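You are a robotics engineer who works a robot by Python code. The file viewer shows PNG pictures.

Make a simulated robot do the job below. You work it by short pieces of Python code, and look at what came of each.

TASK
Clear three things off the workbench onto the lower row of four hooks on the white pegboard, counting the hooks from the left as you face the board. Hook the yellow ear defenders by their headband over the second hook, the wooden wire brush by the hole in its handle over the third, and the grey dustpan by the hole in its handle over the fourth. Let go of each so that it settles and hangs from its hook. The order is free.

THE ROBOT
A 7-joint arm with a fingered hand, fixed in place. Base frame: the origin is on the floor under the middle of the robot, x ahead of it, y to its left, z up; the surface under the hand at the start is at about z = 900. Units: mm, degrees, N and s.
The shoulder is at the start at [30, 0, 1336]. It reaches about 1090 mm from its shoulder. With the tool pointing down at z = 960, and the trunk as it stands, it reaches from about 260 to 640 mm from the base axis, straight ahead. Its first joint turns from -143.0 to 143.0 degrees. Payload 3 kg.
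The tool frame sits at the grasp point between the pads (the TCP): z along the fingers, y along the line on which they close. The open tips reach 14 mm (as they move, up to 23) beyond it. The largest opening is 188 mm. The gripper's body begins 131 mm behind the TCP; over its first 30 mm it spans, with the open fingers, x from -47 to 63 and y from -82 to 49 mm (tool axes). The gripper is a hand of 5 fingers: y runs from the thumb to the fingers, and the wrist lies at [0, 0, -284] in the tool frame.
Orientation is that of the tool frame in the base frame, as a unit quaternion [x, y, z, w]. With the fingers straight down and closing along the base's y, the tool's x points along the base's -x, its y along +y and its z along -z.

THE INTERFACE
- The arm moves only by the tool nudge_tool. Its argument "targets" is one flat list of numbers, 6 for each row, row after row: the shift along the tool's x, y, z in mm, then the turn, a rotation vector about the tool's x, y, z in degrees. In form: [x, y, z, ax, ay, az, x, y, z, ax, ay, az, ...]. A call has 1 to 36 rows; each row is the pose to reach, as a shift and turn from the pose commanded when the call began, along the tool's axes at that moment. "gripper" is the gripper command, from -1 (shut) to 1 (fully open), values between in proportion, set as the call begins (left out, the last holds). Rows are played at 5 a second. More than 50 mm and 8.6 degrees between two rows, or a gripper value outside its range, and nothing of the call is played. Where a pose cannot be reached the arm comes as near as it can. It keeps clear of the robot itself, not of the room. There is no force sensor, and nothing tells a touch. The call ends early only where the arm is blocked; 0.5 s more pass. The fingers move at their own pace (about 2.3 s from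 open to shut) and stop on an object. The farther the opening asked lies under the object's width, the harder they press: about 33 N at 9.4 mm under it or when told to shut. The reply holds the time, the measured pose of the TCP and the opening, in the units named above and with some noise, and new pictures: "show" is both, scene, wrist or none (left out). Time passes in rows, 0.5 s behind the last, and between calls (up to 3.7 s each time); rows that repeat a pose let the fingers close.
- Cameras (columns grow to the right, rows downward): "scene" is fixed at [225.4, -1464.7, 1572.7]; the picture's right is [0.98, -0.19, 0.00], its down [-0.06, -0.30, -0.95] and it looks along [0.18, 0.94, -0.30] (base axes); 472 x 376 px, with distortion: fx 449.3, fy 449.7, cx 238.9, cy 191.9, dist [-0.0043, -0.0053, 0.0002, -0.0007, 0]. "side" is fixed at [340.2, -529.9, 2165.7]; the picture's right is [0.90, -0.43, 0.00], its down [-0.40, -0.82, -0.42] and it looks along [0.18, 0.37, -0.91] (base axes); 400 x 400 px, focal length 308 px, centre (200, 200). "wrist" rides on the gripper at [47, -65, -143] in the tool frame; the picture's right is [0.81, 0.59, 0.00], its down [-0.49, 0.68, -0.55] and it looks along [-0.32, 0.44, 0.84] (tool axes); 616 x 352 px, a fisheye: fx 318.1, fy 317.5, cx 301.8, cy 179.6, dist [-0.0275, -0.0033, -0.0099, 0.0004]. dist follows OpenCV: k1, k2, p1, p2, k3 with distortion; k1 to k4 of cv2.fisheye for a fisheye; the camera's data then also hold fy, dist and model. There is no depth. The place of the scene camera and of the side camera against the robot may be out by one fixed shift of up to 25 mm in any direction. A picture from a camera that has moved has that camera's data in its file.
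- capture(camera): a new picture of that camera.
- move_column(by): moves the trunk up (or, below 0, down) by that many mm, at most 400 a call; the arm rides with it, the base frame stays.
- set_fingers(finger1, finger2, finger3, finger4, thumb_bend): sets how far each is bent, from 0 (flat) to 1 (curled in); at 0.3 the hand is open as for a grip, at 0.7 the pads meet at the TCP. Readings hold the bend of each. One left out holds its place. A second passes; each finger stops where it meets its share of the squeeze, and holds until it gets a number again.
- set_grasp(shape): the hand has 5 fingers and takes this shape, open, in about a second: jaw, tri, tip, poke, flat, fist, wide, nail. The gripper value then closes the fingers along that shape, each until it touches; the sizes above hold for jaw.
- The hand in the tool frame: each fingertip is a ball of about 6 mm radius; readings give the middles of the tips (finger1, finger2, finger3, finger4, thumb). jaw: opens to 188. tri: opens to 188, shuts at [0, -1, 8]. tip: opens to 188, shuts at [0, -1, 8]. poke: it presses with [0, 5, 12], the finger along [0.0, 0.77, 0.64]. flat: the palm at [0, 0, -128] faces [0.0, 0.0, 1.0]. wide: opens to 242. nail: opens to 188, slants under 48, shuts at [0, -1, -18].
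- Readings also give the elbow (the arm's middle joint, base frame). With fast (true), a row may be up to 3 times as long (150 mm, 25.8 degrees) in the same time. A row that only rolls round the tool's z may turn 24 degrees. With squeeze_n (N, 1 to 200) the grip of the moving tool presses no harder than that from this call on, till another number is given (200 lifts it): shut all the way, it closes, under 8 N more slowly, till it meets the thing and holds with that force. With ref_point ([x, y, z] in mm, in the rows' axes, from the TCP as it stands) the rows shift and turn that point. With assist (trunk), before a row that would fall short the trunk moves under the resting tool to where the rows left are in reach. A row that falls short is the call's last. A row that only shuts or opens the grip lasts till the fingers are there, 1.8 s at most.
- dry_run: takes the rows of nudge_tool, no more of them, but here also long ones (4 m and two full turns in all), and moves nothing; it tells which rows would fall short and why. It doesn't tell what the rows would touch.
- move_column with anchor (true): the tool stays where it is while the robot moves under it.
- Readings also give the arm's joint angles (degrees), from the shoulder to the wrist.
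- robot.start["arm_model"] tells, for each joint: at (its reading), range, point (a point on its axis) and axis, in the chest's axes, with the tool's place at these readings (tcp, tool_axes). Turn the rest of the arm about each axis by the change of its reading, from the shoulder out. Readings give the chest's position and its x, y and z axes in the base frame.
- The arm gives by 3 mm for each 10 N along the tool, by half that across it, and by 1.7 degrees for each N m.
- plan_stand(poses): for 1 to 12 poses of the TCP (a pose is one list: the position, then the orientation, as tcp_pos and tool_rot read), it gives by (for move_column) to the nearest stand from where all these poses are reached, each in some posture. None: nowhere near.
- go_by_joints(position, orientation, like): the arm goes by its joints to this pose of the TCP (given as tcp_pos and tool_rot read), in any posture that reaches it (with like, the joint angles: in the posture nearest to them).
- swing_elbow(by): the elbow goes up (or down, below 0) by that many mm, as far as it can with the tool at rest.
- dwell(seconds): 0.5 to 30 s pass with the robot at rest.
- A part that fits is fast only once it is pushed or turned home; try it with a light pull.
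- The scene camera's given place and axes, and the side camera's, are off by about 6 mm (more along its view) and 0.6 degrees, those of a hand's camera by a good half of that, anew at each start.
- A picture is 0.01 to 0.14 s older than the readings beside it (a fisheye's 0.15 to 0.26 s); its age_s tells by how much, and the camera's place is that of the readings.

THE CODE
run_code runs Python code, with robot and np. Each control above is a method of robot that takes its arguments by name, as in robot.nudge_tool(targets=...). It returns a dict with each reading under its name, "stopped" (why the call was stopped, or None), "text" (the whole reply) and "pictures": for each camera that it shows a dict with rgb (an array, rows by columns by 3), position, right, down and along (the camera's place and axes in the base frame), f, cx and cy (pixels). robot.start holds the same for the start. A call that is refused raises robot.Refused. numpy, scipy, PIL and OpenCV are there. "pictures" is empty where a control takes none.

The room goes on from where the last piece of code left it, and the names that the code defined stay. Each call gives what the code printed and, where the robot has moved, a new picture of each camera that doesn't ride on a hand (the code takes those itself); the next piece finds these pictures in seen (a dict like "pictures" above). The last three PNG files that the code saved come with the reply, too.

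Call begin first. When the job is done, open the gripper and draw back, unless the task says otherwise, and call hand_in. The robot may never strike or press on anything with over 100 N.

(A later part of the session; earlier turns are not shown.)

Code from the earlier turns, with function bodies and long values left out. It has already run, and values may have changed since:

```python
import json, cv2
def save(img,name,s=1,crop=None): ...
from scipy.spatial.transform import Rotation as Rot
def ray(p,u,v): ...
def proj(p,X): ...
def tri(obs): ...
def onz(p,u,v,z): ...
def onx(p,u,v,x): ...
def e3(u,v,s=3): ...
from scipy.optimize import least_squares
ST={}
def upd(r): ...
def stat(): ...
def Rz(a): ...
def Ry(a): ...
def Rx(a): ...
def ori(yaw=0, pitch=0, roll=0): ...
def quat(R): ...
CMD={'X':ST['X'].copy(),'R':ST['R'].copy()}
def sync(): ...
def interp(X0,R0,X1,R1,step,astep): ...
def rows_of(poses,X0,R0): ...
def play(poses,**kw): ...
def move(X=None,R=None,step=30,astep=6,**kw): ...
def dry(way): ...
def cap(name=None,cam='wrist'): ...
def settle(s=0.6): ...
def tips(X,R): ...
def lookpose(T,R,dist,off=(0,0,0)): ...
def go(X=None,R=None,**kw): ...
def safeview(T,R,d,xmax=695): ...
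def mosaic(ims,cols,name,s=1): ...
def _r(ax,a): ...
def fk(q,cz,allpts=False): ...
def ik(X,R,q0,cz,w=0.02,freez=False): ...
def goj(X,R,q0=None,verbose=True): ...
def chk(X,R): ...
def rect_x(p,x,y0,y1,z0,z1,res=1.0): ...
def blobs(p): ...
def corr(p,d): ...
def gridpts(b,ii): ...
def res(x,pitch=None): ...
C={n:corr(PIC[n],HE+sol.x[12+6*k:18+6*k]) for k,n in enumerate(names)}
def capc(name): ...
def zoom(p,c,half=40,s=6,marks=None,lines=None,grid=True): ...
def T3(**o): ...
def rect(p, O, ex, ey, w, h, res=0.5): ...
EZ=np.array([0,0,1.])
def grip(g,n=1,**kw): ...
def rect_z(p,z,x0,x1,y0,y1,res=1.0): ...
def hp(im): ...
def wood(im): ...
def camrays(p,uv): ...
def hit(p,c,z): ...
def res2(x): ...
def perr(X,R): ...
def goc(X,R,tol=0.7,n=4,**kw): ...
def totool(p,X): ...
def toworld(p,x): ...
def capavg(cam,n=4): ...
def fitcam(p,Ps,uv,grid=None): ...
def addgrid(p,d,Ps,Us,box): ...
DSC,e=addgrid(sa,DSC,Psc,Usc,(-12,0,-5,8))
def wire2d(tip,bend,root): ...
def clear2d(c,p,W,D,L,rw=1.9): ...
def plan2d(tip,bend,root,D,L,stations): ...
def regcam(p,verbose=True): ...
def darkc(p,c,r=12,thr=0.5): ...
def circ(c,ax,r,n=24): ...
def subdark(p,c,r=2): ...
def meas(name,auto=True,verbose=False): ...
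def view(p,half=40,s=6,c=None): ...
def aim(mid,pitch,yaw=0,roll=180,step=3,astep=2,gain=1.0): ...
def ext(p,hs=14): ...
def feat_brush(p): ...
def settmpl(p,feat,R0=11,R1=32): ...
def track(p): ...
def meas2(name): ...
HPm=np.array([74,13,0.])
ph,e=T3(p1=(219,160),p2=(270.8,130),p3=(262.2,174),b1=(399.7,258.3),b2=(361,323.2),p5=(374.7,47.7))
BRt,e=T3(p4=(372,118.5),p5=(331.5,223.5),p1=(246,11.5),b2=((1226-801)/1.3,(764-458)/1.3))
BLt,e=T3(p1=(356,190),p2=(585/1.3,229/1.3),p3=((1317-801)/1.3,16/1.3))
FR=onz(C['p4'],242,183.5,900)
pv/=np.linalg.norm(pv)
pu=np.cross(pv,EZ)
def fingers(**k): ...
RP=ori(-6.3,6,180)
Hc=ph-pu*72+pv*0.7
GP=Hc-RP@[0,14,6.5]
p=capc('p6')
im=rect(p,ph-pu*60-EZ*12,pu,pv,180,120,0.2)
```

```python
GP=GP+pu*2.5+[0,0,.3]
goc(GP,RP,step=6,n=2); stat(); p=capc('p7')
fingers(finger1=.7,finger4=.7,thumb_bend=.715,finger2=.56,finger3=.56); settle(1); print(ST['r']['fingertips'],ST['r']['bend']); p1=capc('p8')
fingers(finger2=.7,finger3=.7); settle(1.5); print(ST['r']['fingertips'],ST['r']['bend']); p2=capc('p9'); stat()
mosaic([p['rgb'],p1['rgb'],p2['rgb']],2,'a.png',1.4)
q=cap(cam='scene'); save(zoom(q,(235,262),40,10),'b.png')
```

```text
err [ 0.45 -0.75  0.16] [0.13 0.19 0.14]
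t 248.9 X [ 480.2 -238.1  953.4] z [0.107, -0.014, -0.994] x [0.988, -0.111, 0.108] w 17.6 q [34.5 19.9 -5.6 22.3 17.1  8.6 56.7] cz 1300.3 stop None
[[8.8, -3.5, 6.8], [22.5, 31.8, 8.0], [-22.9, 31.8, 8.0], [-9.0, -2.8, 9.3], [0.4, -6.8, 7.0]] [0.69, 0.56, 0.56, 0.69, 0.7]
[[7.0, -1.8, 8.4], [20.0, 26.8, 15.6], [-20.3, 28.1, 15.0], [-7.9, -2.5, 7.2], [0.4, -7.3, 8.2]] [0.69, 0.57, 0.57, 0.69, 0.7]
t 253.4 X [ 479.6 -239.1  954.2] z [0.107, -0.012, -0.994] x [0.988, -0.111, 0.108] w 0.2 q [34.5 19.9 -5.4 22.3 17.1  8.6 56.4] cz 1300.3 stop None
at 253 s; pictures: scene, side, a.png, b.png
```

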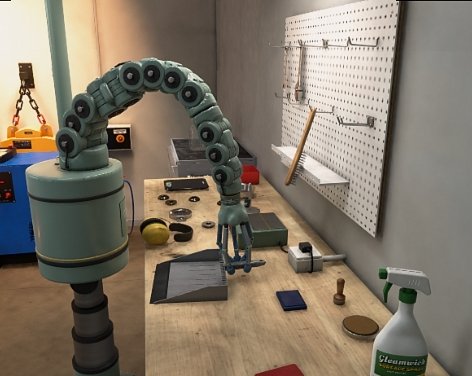

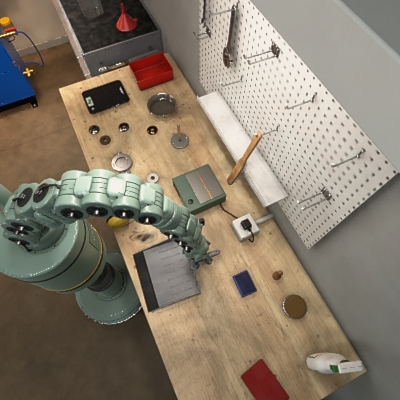

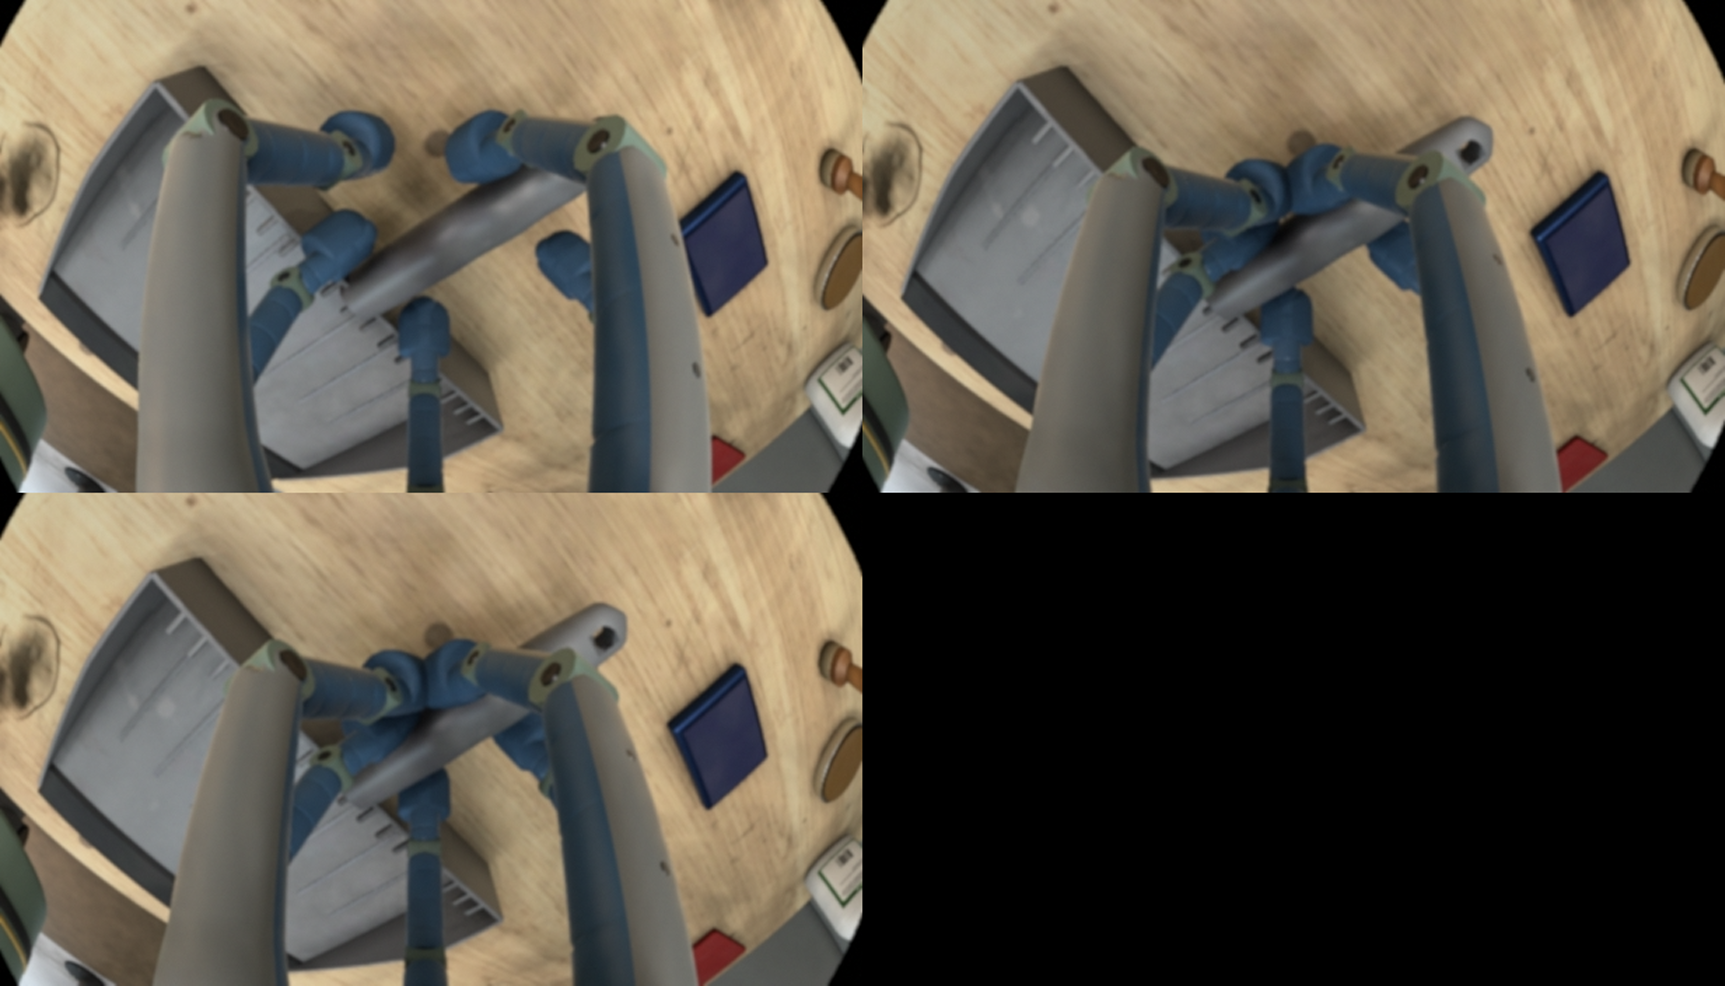

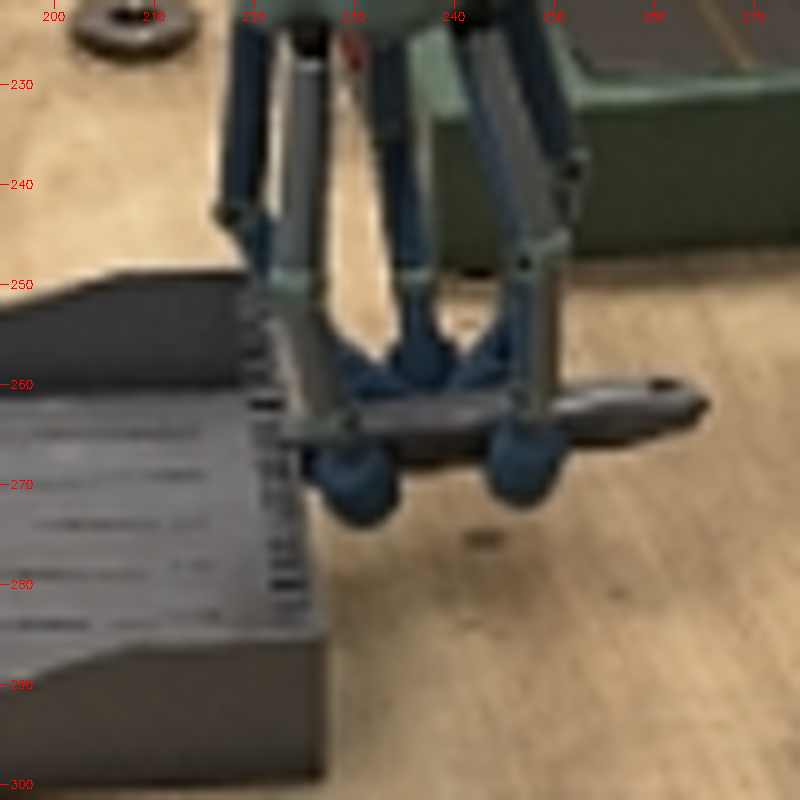

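```python
lipP=ph-pu*324; lipP[2]=900
def rotabout(P,axis,deg,n,dz=0):
    sync(); X0,R0=CMD['X'].copy(),CMD['R'].copy(); ps=[]
    for k in range(1,n+1):
        Q=Rot.from_rotvec(np.array(axis)*np.radians(deg)*k/n).as_matrix(); ps.append((P+Q@(X0-P)+np.array([0,0,dz*k/n]),Q@R0))
    ok=play(ps); settle(.5); return ok
rotabout(lipP,-pv,10,8); stat(); print(ST['r']['fingertips']); a=capc('q0')
rotabout(lipP,-pv,15,10); stat(); print(ST['r']['fingertips']); b=capc('q1')
go(ST['X']+[25,0,30],None,step=5); stat(); print(ST['r']['fingertips']); c=capc('q2'); settle(2); d=capc('q3')
mosaic([zoom(C[n],(430,105),30,7) for n in ('p8','p9','q0','q1','q2','q3')],3,'a.png')
save(d['rgb'],'b.png',2)
```

```text
t 256.0 X [ 467.  -236.2  996.1] z [0.274, -0.023, -0.961] x [0.955, -0.108, 0.275] w 0.2 q [30.5 15.9  5.2 27.7 14.1  2.7 43.7] cz 1300.3 stop None
[[7.0, -1.8, 8.4], [20.0, 26.8, 15.6], [-20.3, 28.1, 15.0], [-7.1, -1.8, 7.5], [0.4, -7.3, 8.2]]
t 258.8 X [ 433.  -233.1 1056.4] z [0.509, -0.048, -0.859] x [0.854, -0.092, 0.511] w 0.2 q [42.2 11.3 16.3 34.8  0.2 -4.8 30.2] cz 1300.3 stop None
[[7.0, -1.8, 8.4], [20.0, 26.8, 15.6], [-20.3, 28.1, 15.0], [-7.1, -1.8, 7.5], [0.4, -7.3, 8.2]]
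t 261.5 X [ 459.9 -231.1 1084.7] z [0.518, -0.053, -0.854] x [0.849, -0.091, 0.521] w 0.2 q [37.9 10.  14.7 33.7  4.5 -3.  33.2] cz 1300.3 stop None
[[7.5, -3.1, 7.4], [20.0, 26.8, 15.6], [-20.3, 28.1, 15.0], [-7.5, -2.2, 8.3], [0.4, -7.3, 8.2]]
at 263 s; pictures: scene, side, a.png, b.png
```

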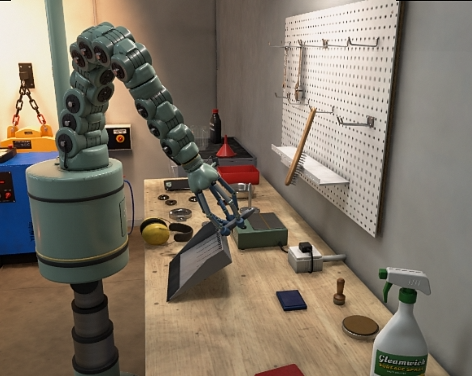

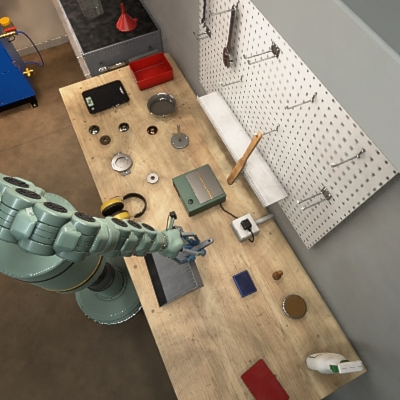

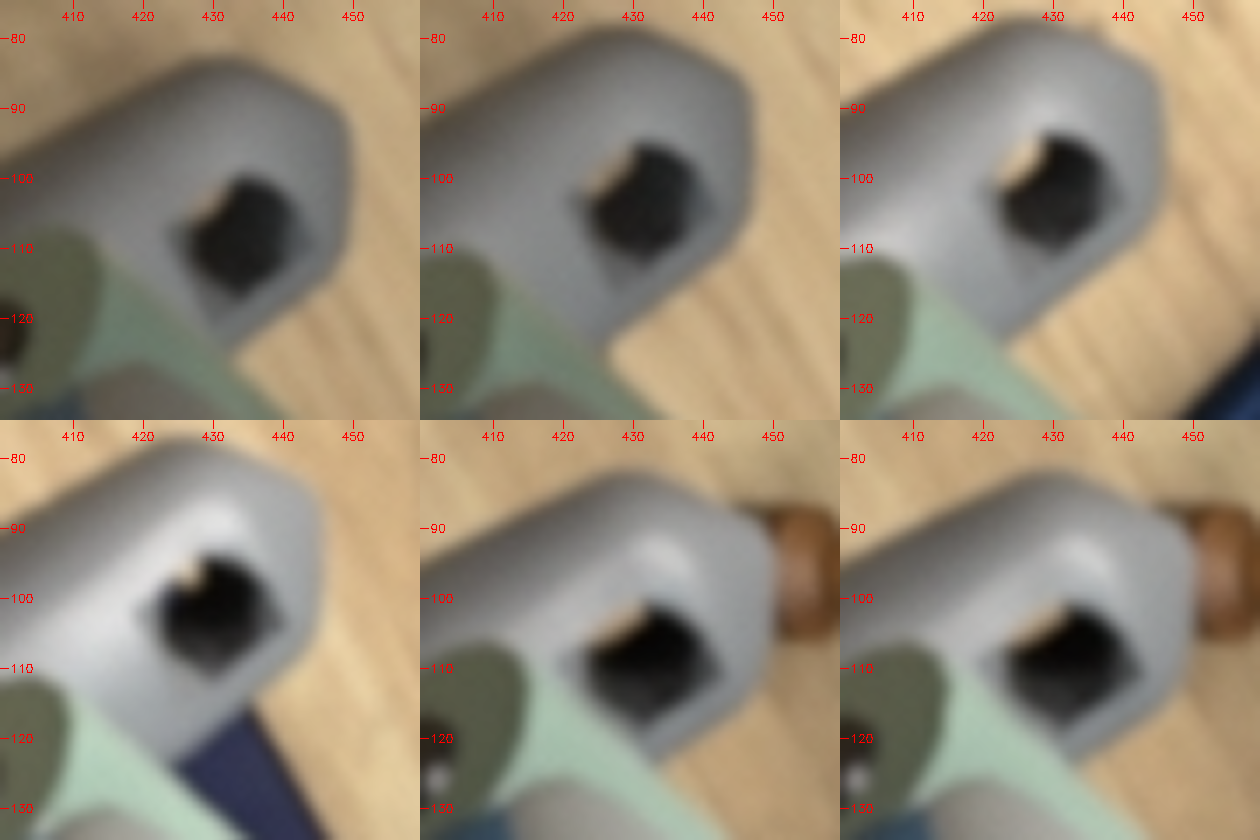

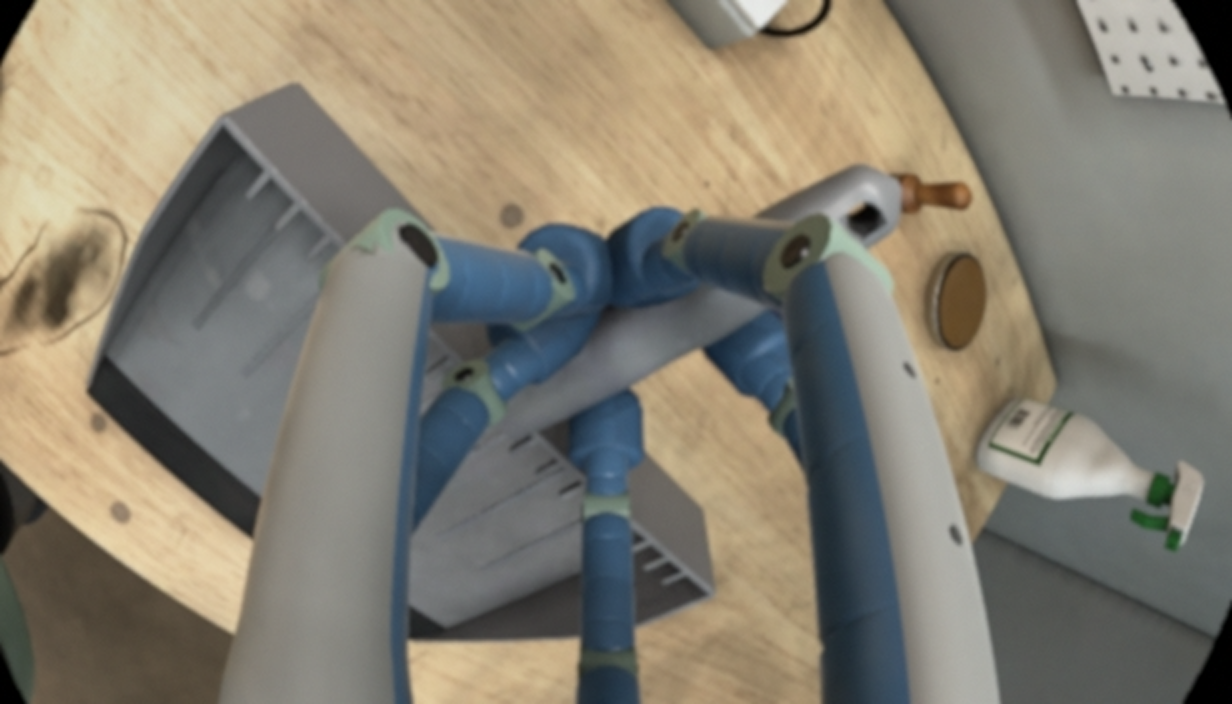

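```python
PANM={'hole':[0,0,0],'BLt':[-113.5,121.5,-12.8],'BRt':[-113.5,-121.5,-12.8],'BLb':[-113,121.5,-58.5],'BRb':[-113,-121.5,-58.5],'FL':[-324,119,-58],'FR':[-324,-119,-58]}
RP0=np.stack([pu,pv,EZ],1)
def panfit(obs,X0,R0):
    def f(x):
        R=Rot.from_rotvec(x[3:]).as_matrix()@R0
        return np.concatenate([(proj(p,X0+x[:3]+R@np.array(PANM[k]))[0]-uv)*(3 if k=='hole' else 1) for p,k,uv in obs])
    s=least_squares(f,np.zeros(6)); R=Rot.from_rotvec(s.x[3:]).as_matrix()@R0
    return X0+s.x[:3],R,s.fun
def pandraw(p,X,R,s=2):
    im=cv2.resize(p['rgb'],None,fx=s,fy=s,interpolation=cv2.INTER_CUBIC)
    for k,v in PANM.items():
        u,w=(proj(p,X+R@np.array(v))[0]+.5)*s-.5; cv2.circle(im,(int(round(u)),int(round(w))),3,(255,0,255),-1)
    return im
p=C['q3']; p0=C['p8']
X0=toworld(p,totool(p0,ph)); R0=p['R']@p0['R'].T@RP0
X,R,e=panfit([(p,'hole',(432,109.5)),(p,'BLt',(111,60.5)),(p,'BLb',(149,41.5)),(p,'BRt',(357,297)),(p,'FL',(44,195))],X0,R0)
print(X,e,totool(p,X),np.degrees(Rot.from_matrix(R0.T@R).as_rotvec()),X+R@PANM['FL'],X+R@PANM['FR'])
sa=corr(capavg('scene',2),DSC)
save(pandraw(sa,X,R,4)[700:1300,500:1200],'a.png'); save(np.vstack([pandraw(p0,ph,RP0),pandraw(p,X,R)]),'b.png')
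```

```text
[ 515.18 -249.12 1124.29] [-0.22  0.48  0.58 -2.1  -1.49 -0.12  0.68 -0.32  1.09  1.2 ] [69.23 11.91 -4.31] [ 0.35 -6.86  0.87] [ 282.47 -109.23  903.44] [ 261.97 -346.35  903.09]
at 263 s; pictures: a.png, b.png
```

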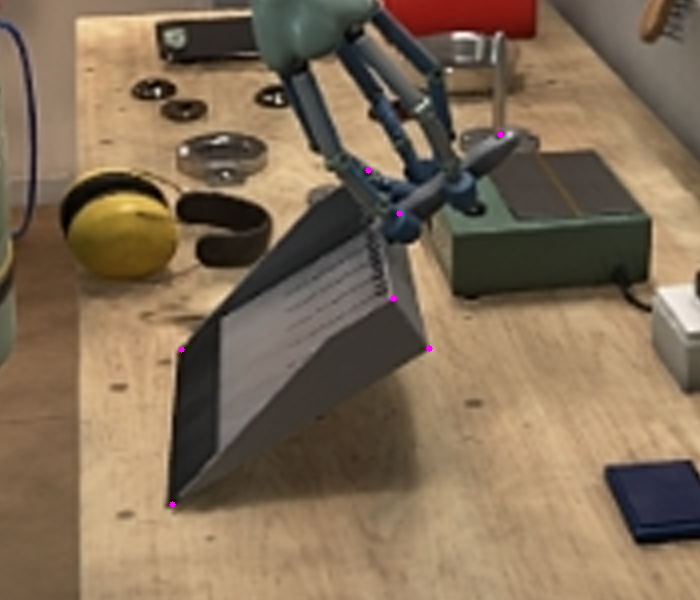

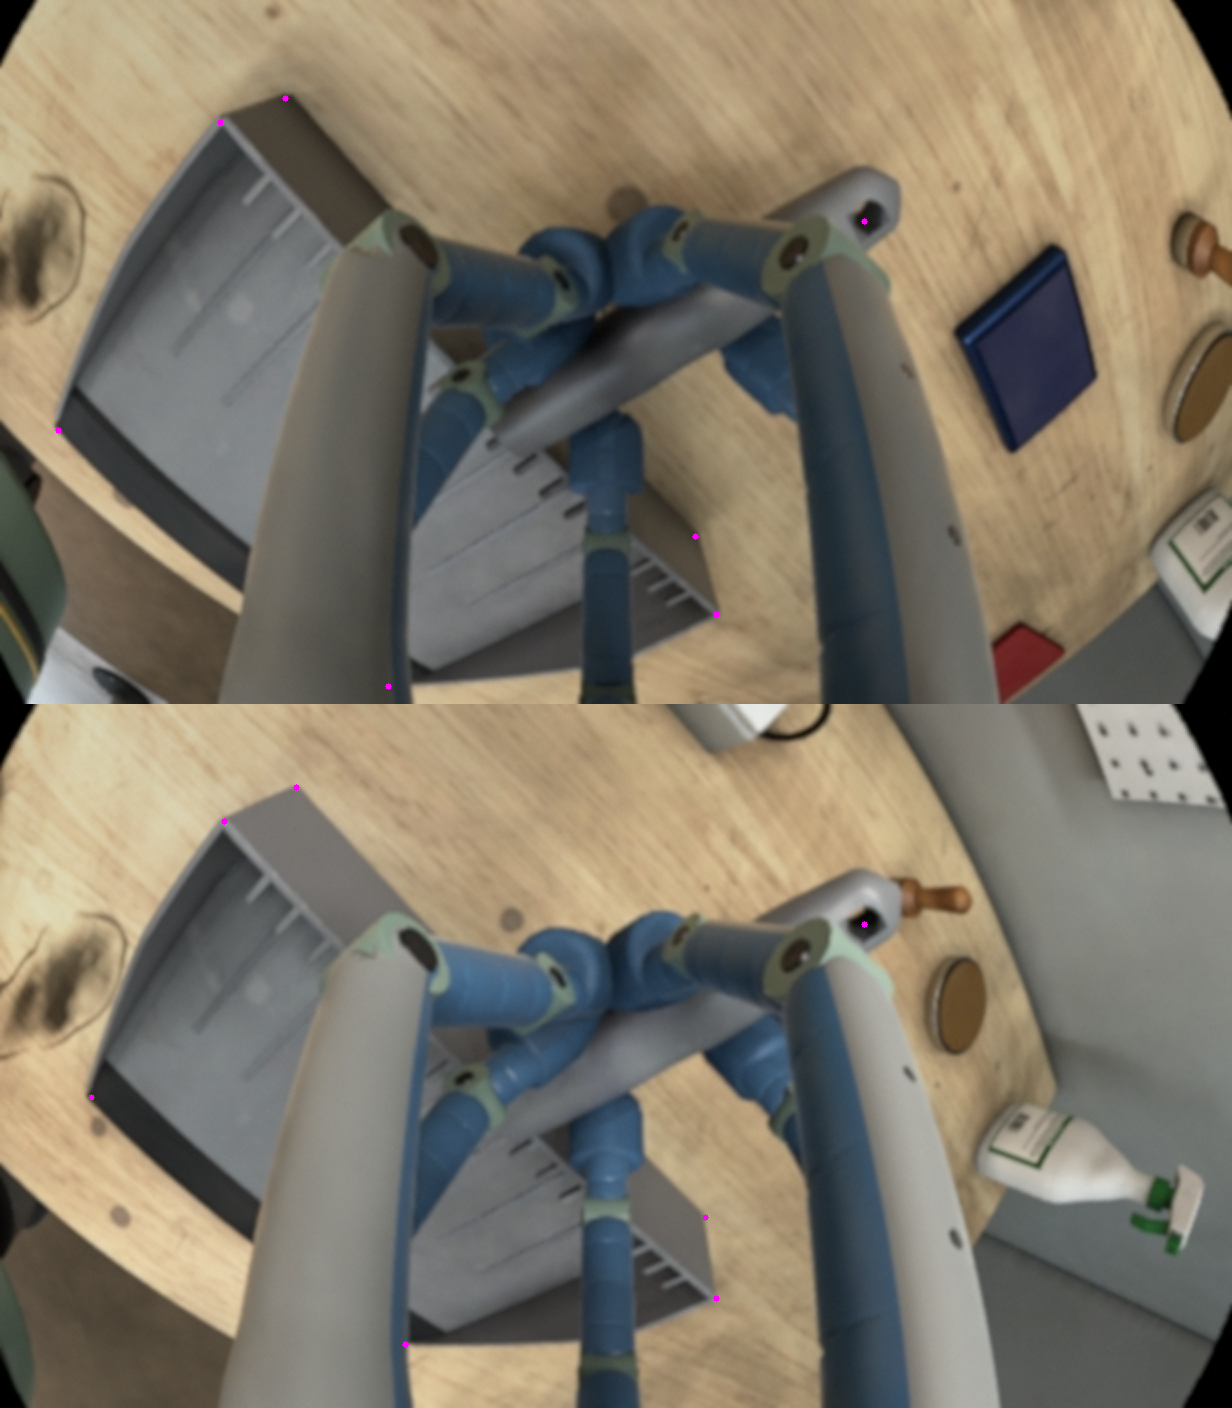

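```python
go(ST['X']+[0,0,12],None,step=3); settle(1); stat(); print(ST['r']['fingertips']); capc('q4')
mosaic([zoom(C[n],c,30,7) for n in ('q3','q4') for c in ((430,105),(130,55),(50,195))],3,'a.png')
```

```text
t 266.1 X [ 458.8 -232.7 1097.4] z [0.514, -0.055, -0.856] x [0.851, -0.093, 0.517] w 0.2 q [37.9  9.4 13.8 33.5  5.7 -2.1 34.1] cz 1300.3 stop None
[[8.0, -2.8, 6.4], [20.0, 26.8, 15.6], [-20.3, 28.1, 15.0], [-8.6, -3.0, 8.2], [0.4, -7.3, 8.2]]
at 266 s; pictures: scene, side, a.png
```

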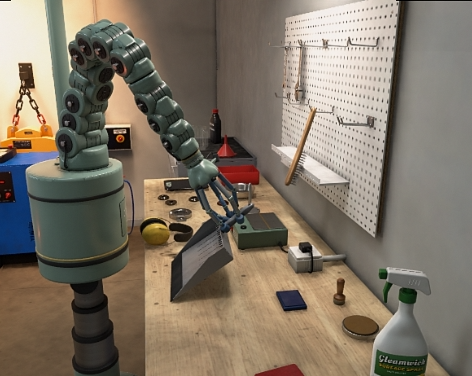

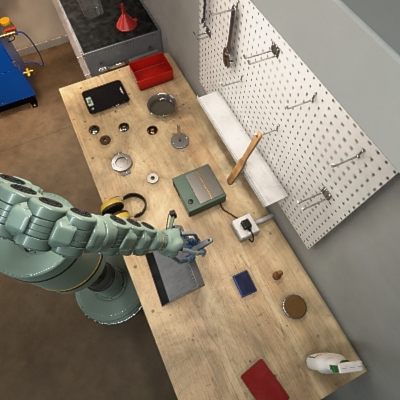

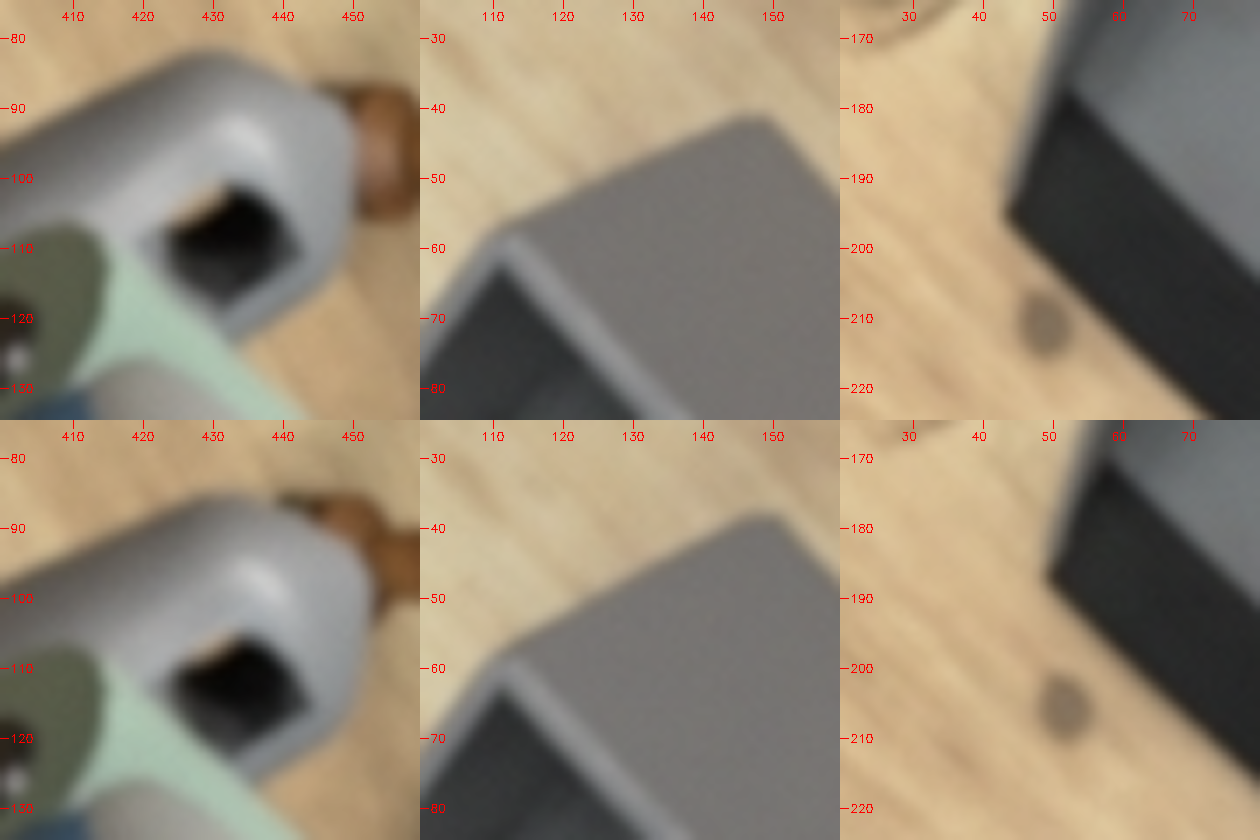

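```python
p=C['q4']
X,R,e=panfit([(p,'hole',(433.5,113.5)),(p,'BLt',(111,58.5)),(p,'BLb',(149.5,38)),(p,'FL',(49.5,187.5))],X,R)
FLw,FRw=X+R@PANM['FL'],X+R@PANM['FR']; pit=np.degrees(np.arcsin(R[2,0])); print(X,e,FLw,FRw,pit)
ax=(FLw-FRw); ax[2]=0; ax/=np.linalg.norm(ax); P=(FLw+FRw)/2; P[2]=900
rotabout(P,ax,pit-6,16); stat(); a=capc('q5'); q=cap(cam='scene'); save(zoom(q,(225,270),60,7),'b.png'); save(a['rgb'],'a.png',2)
```

```text
[ 512.17 -251.08 1139.15] [-0.04  0.12  0.51 -0.43 -0.79 -0.36  0.46  0.48] [ 288.98 -110.51  909.08] [ 271.24 -347.81  904.41] 34.769755778821946
t 270.3 X [ 532.  -235.9  990. ] z [0.043, -0.018, -0.999] x [0.993, -0.106, 0.045] w 0.2 q [ 39.3  21.4 -11.9  16.   13.4  16.   69.8] cz 1300.3 stop None
at 270 s; pictures: scene, side, b.png, a.png
```

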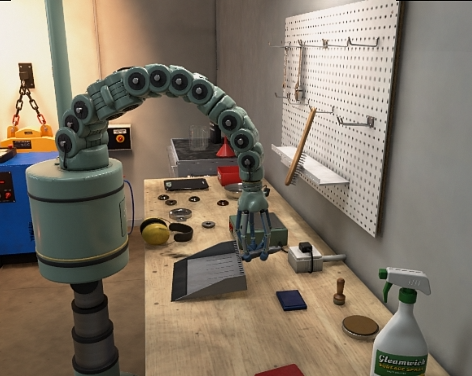

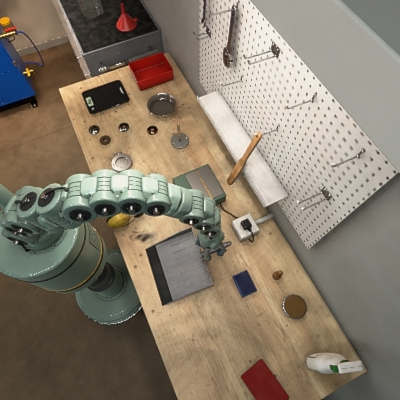

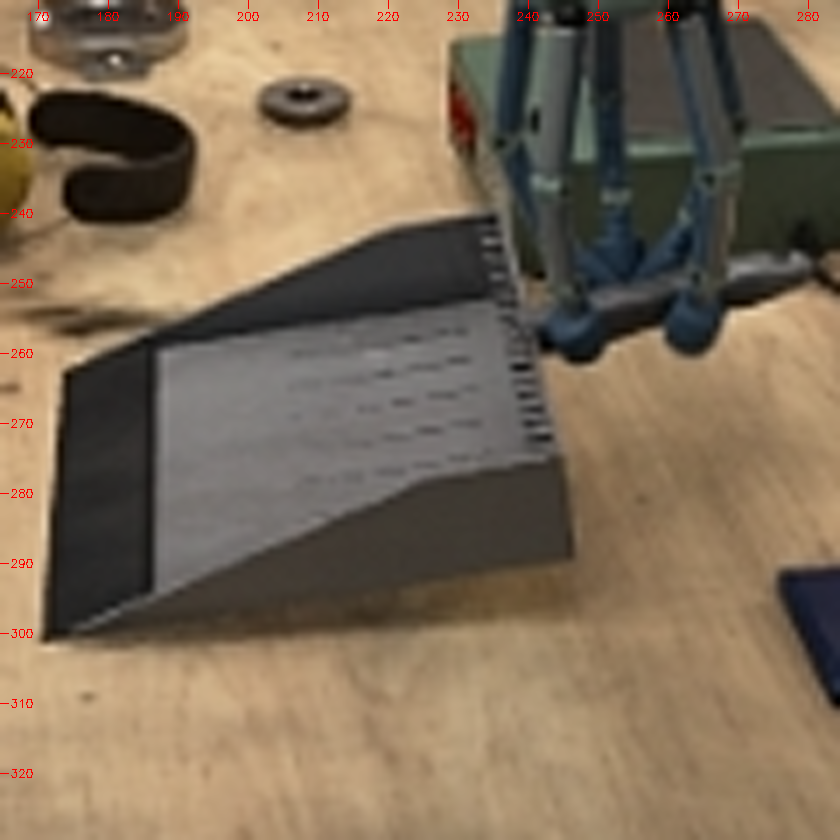

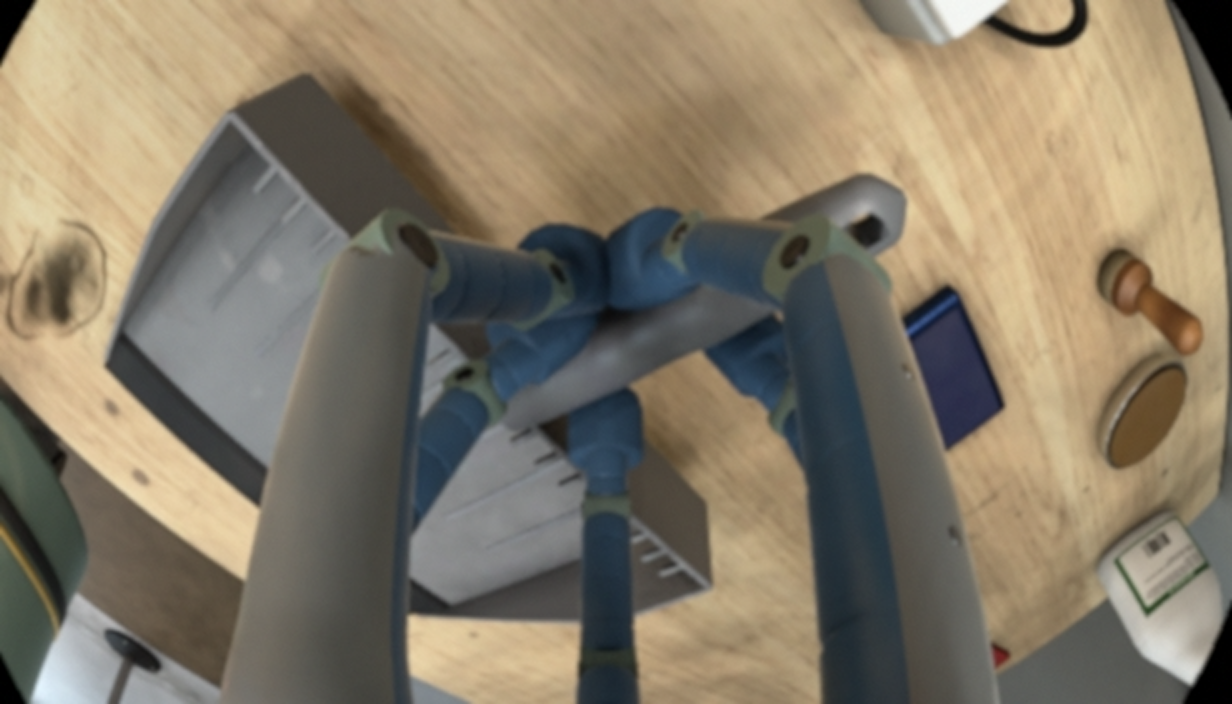

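```python
p=C['q5']; pp=C['q4']
X,R,e=panfit([(p,'hole',(433.5,115)),(p,'BLt',(115.5,56)),(p,'BLb',(153,36.5)),(p,'BRt',(355.5,293)),(p,'FL',(53,183))],toworld(p,totool(pp,X)),p['R']@pp['R'].T@R)
pit=np.degrees(np.arcsin(R[2,0])); print(X,e,pit,X+R@PANM['BLb'],X+R@PANM['BRb'],X+R@PANM['FL'])
dz=X[2]-958.2
go(ST['X']+[-18,2,-dz+0.5],None,step=3); stat(); a=capc('q6'); print(ST['r']['fingertips'])
q=cap(cam='scene'); save(zoom(q,(225,270),60,7),'b.png'); save(a['rgb'],'a.png',2)
```

```text
[ 598.2  -256.57  998.08] [-0.16  0.17 -0.07 -0.48  0.01 -0.38  0.52 -0.09  0.08  0.45] 7.023585111790094 [ 505.12 -125.59  926.44] [ 482.25 -367.51  925.97] [ 296.34 -108.32  901.13]
t 274.3 X [ 514.6 -234.7  951.6] z [0.043, -0.022, -0.999] x [0.994, -0.101, 0.045] w 0.2 q [ 38.9  22.1 -11.6  17.5  13.6  13.3  68.4] cz 1300.3 stop None
[[6.3, -2.7, 9.8], [20.0, 26.8, 15.6], [-20.1, 26.8, 14.9], [-7.3, -2.2, 7.1], [0.4, -7.3, 8.2]]
at 274 s; pictures: scene, side, b.png, a.png
```

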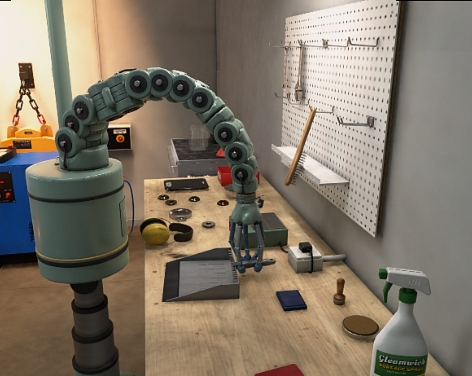

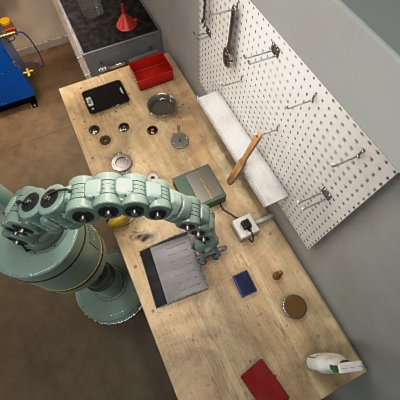

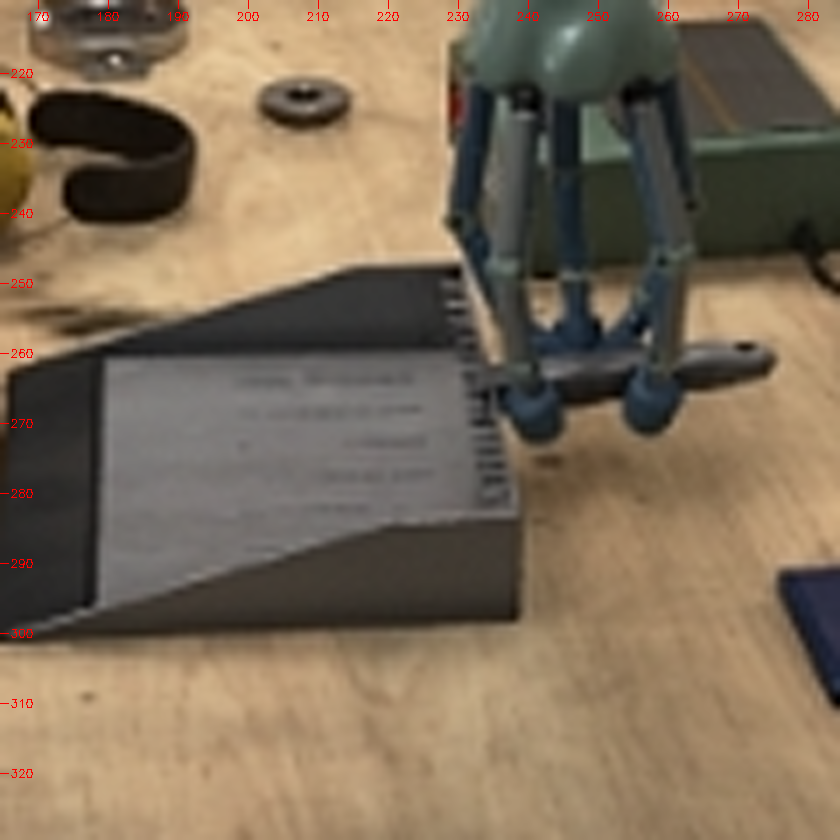

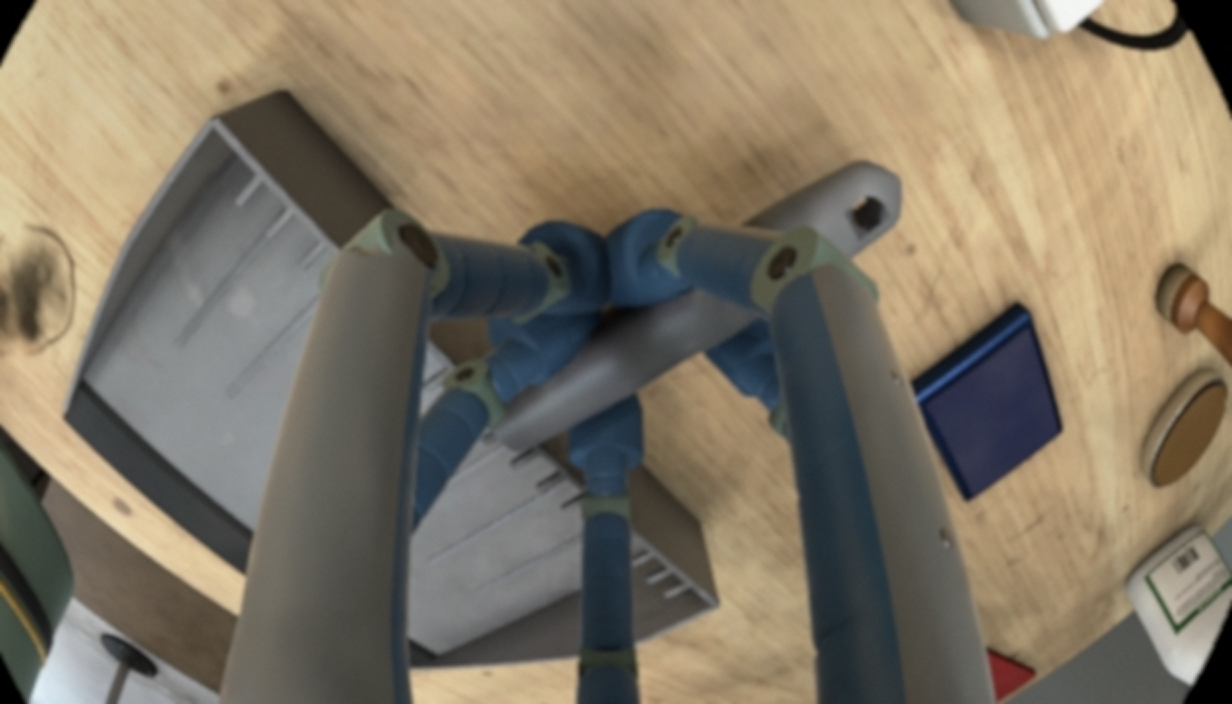

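```python
fingers(finger1=.62,finger4=.63,thumb_bend=.6,finger2=.5,finger3=.53); settle(1); print(ST['r']['fingertips'])
go(ST['X']+[0,0,65],None,step=8)
upd(robot.set_grasp(shape='tri')); settle(1); grip(-0.3,n=2); settle(); print(ST['r']['fingertips'])
p=capc('p10'); stat()
ph0=np.array([583,-256,958.]); save(pandraw(p,ph0,Rz(-5.5)),'a.png')
```

```text
[[23.3, -8.1, 6.6], [30.7, 43.3, 8.3], [-27.5, 36.7, 8.4], [-21.5, -6.9, 7.2], [0.1, -30.1, 8.3]]
[[137.5, -44.4, -16.5], [23.3, 31.4, 7.8], [-22.8, 32.3, 8.0], [-135.5, -44.3, -15.8], [-0.1, -39.3, 7.2]]
t 285.6 X [ 513.  -234.8 1012.5] z [0.043, -0.014, -0.999] x [0.993, -0.106, 0.045] w 66.6 q [ 37.3  19.3 -10.4  18.1  15.   15.5  66.6] cz 1300.3 stop None
at 286 s; pictures: scene, side, a.png
```

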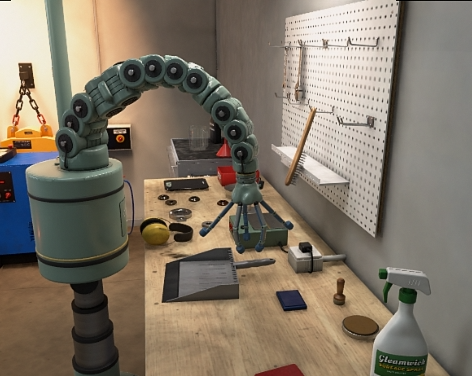

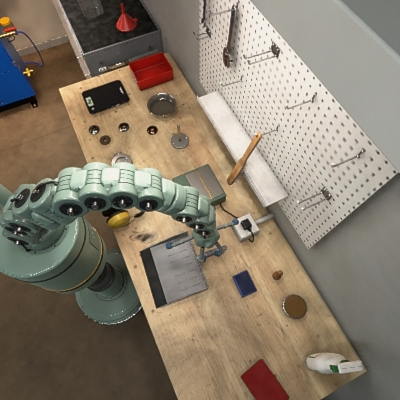

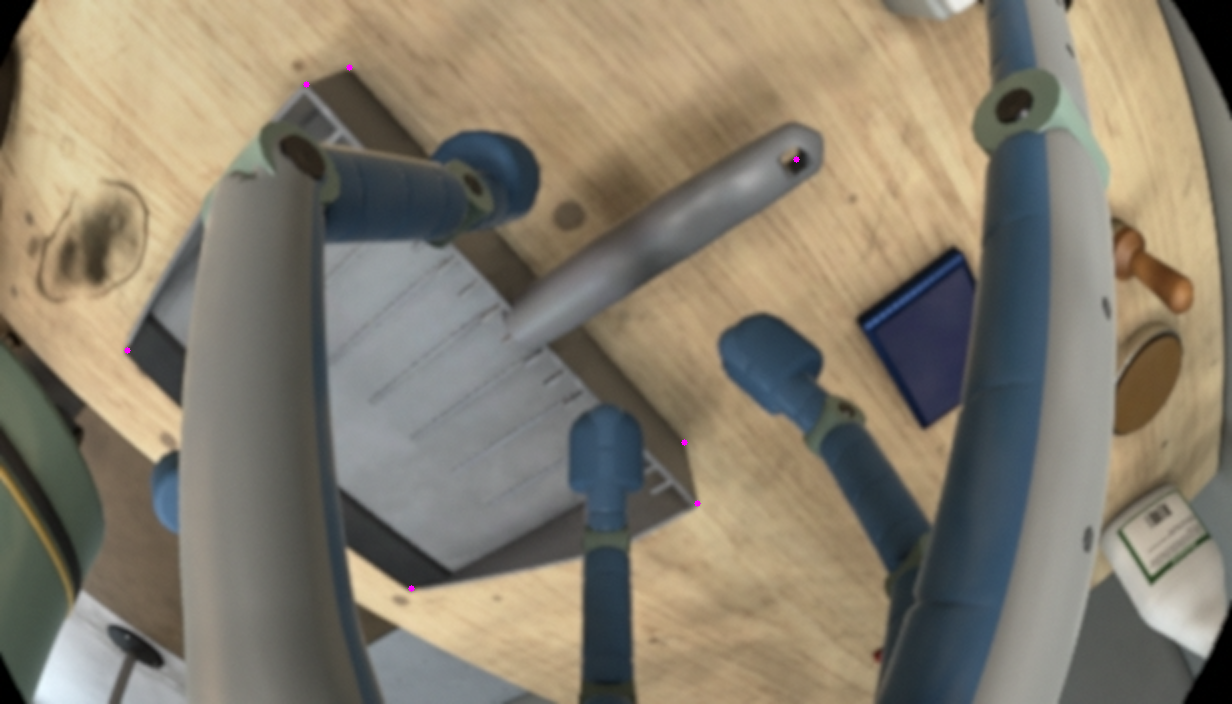

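```python
ph=np.array([582.7,-256,958.]); RP0=Rz(-5.5); pu,pv=RP0[:,0],RP0[:,1]
go(ST['X']+[0,0,20])
upd(robot.set_grasp(shape='jaw')); settle(1)
fingers(finger1=.5,finger2=.6,thumb_bend=.6,finger3=.572,finger4=.572); settle(2); print(ST['r']['fingertips'])
Rh=ori(-5.5,6.2+16.5,180); RP=Rh@Rz(18)
Hc=ph-pu*70+pv*0.4; Hc[2]=947.0
GP=Hc-Rh@[-8,0,8.5]; print(GP,(tips(GP,RP)-ph)@RP0+[0,0,958])
if chk(GP+[0,0,30],RP):
    goc(GP+[0,0,30],RP,n=2); stat(); p=capc('p11'); save(pandraw(p,ph,RP0),'a.png')
```

```text
[[51.6, -16.3, 8.2], [16.7, 23.7, 7.3], [-22.2, 29.8, 7.3], [-35.0, -11.1, 7.5], [0.2, -28.5, 8.7]]
[ 517.14 -249.29  957.93] [[-12.82  -0.04 971.25]
 [-55.19 -27.3  954.5 ]
 [-91.06 -21.08 939.49]
 [-90.55  21.77 939.49]
 [-54.24  27.44 953.37]]
err [-0.86  0.71 -1.27] [-0.22 -0.04  0.11]
t 296.2 X [ 518.  -250.   989.2] z [0.383, -0.034, -0.923] x [0.843, -0.395, 0.365] w 37.6 q [26.1 17.5 11.1 26.  18.6  1.4 49.2] cz 1300.3 stop None
at 296 s; pictures: scene, side, a.png
```

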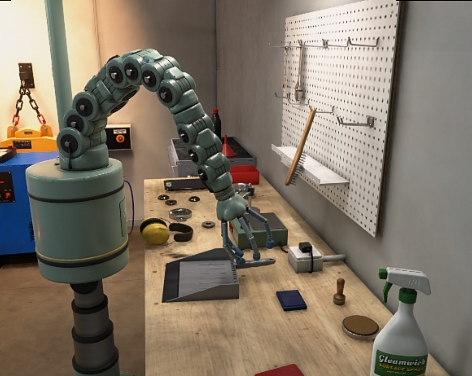

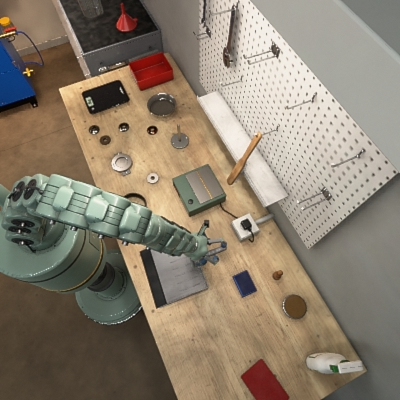

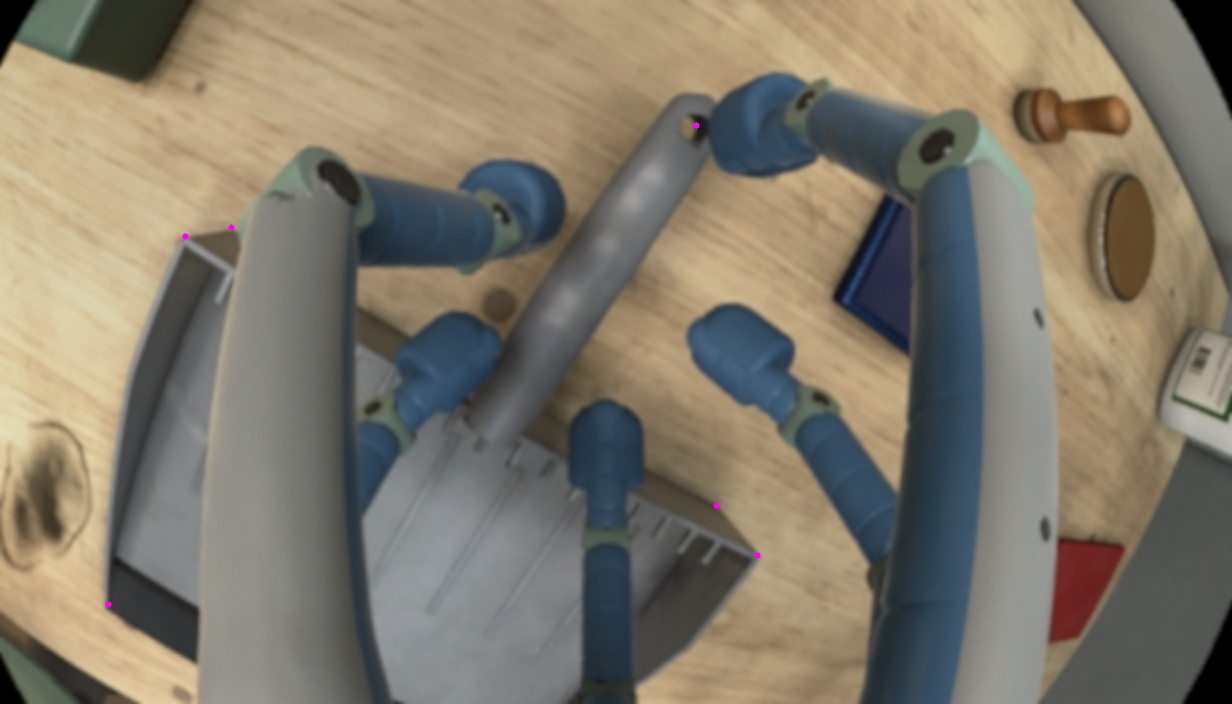

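```python
fingers(finger3=.582,finger4=.582); settle(.5)
GP=GP+pu*1.0
goc(GP+[0,0,12],RP,step=5,n=1); goc(GP,RP,step=3,n=1); stat(); print(ST['r']['fingertips']); p=capc('p12')
fingers(finger2=.7,thumb_bend=.7,finger3=.7,finger4=.7); settle(1.5); print(ST['r']['fingertips'],ST['r']['bend']); p1=capc('p13')
fingers(finger1=.59); settle(1.5); print(ST['r']['fingertips'],ST['r']['bend']); p2=capc('p14'); stat()
mosaic([pandraw(q,ph,RP0) for q in (p,p1,p2)],2,'a.png',0.75)
q=cap(cam='scene'); save(zoom(q,(245,262),40,10),'b.png')
```

```text
err [ 0.54 -0.18  2.13] [ 0.22 -0.24  0.09]
err [0.44 0.72 1.53] [-0.31 -0.01 -0.02]
t 302.9 X [ 517.7 -250.1  956.4] z [0.384, -0.032, -0.923] x [0.844, -0.393, 0.365] w 37.6 q [22.9 19.1 14.7 25.3 16.8  0.6 46.4] cz 1300.3 stop None
[[51.6, -16.3, 8.2], [16.7, 23.7, 7.3], [-20.2, 28.2, 7.1], [-33.0, -10.9, 8.0], [0.2, -28.5, 8.7]]
[[51.6, -16.3, 8.2], [9.3, 14.1, 11.3], [-16.5, 22.2, 12.8], [-22.2, -7.1, 12.5], [-0.2, -13.4, 10.2]] [0.5, 0.64, 0.6, 0.62, 0.7]
[[26.0, -8.9, 7.1], [10.8, 14.6, 12.1], [-15.7, 23.1, 12.6], [-21.2, -7.5, 14.0], [-0.5, -11.7, 9.0]] [0.61, 0.64, 0.6, 0.62, 0.69]
t 308.0 X [ 517.6 -249.9  957.3] z [0.387, -0.035, -0.921] x [0.845, -0.387, 0.37] w 11.5 q [22.7 19.  15.1 25.5 16.3  0.3 46. ] cz 1300.3 stop None
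at 308 s; pictures: scene, side, a.png, b.png
```

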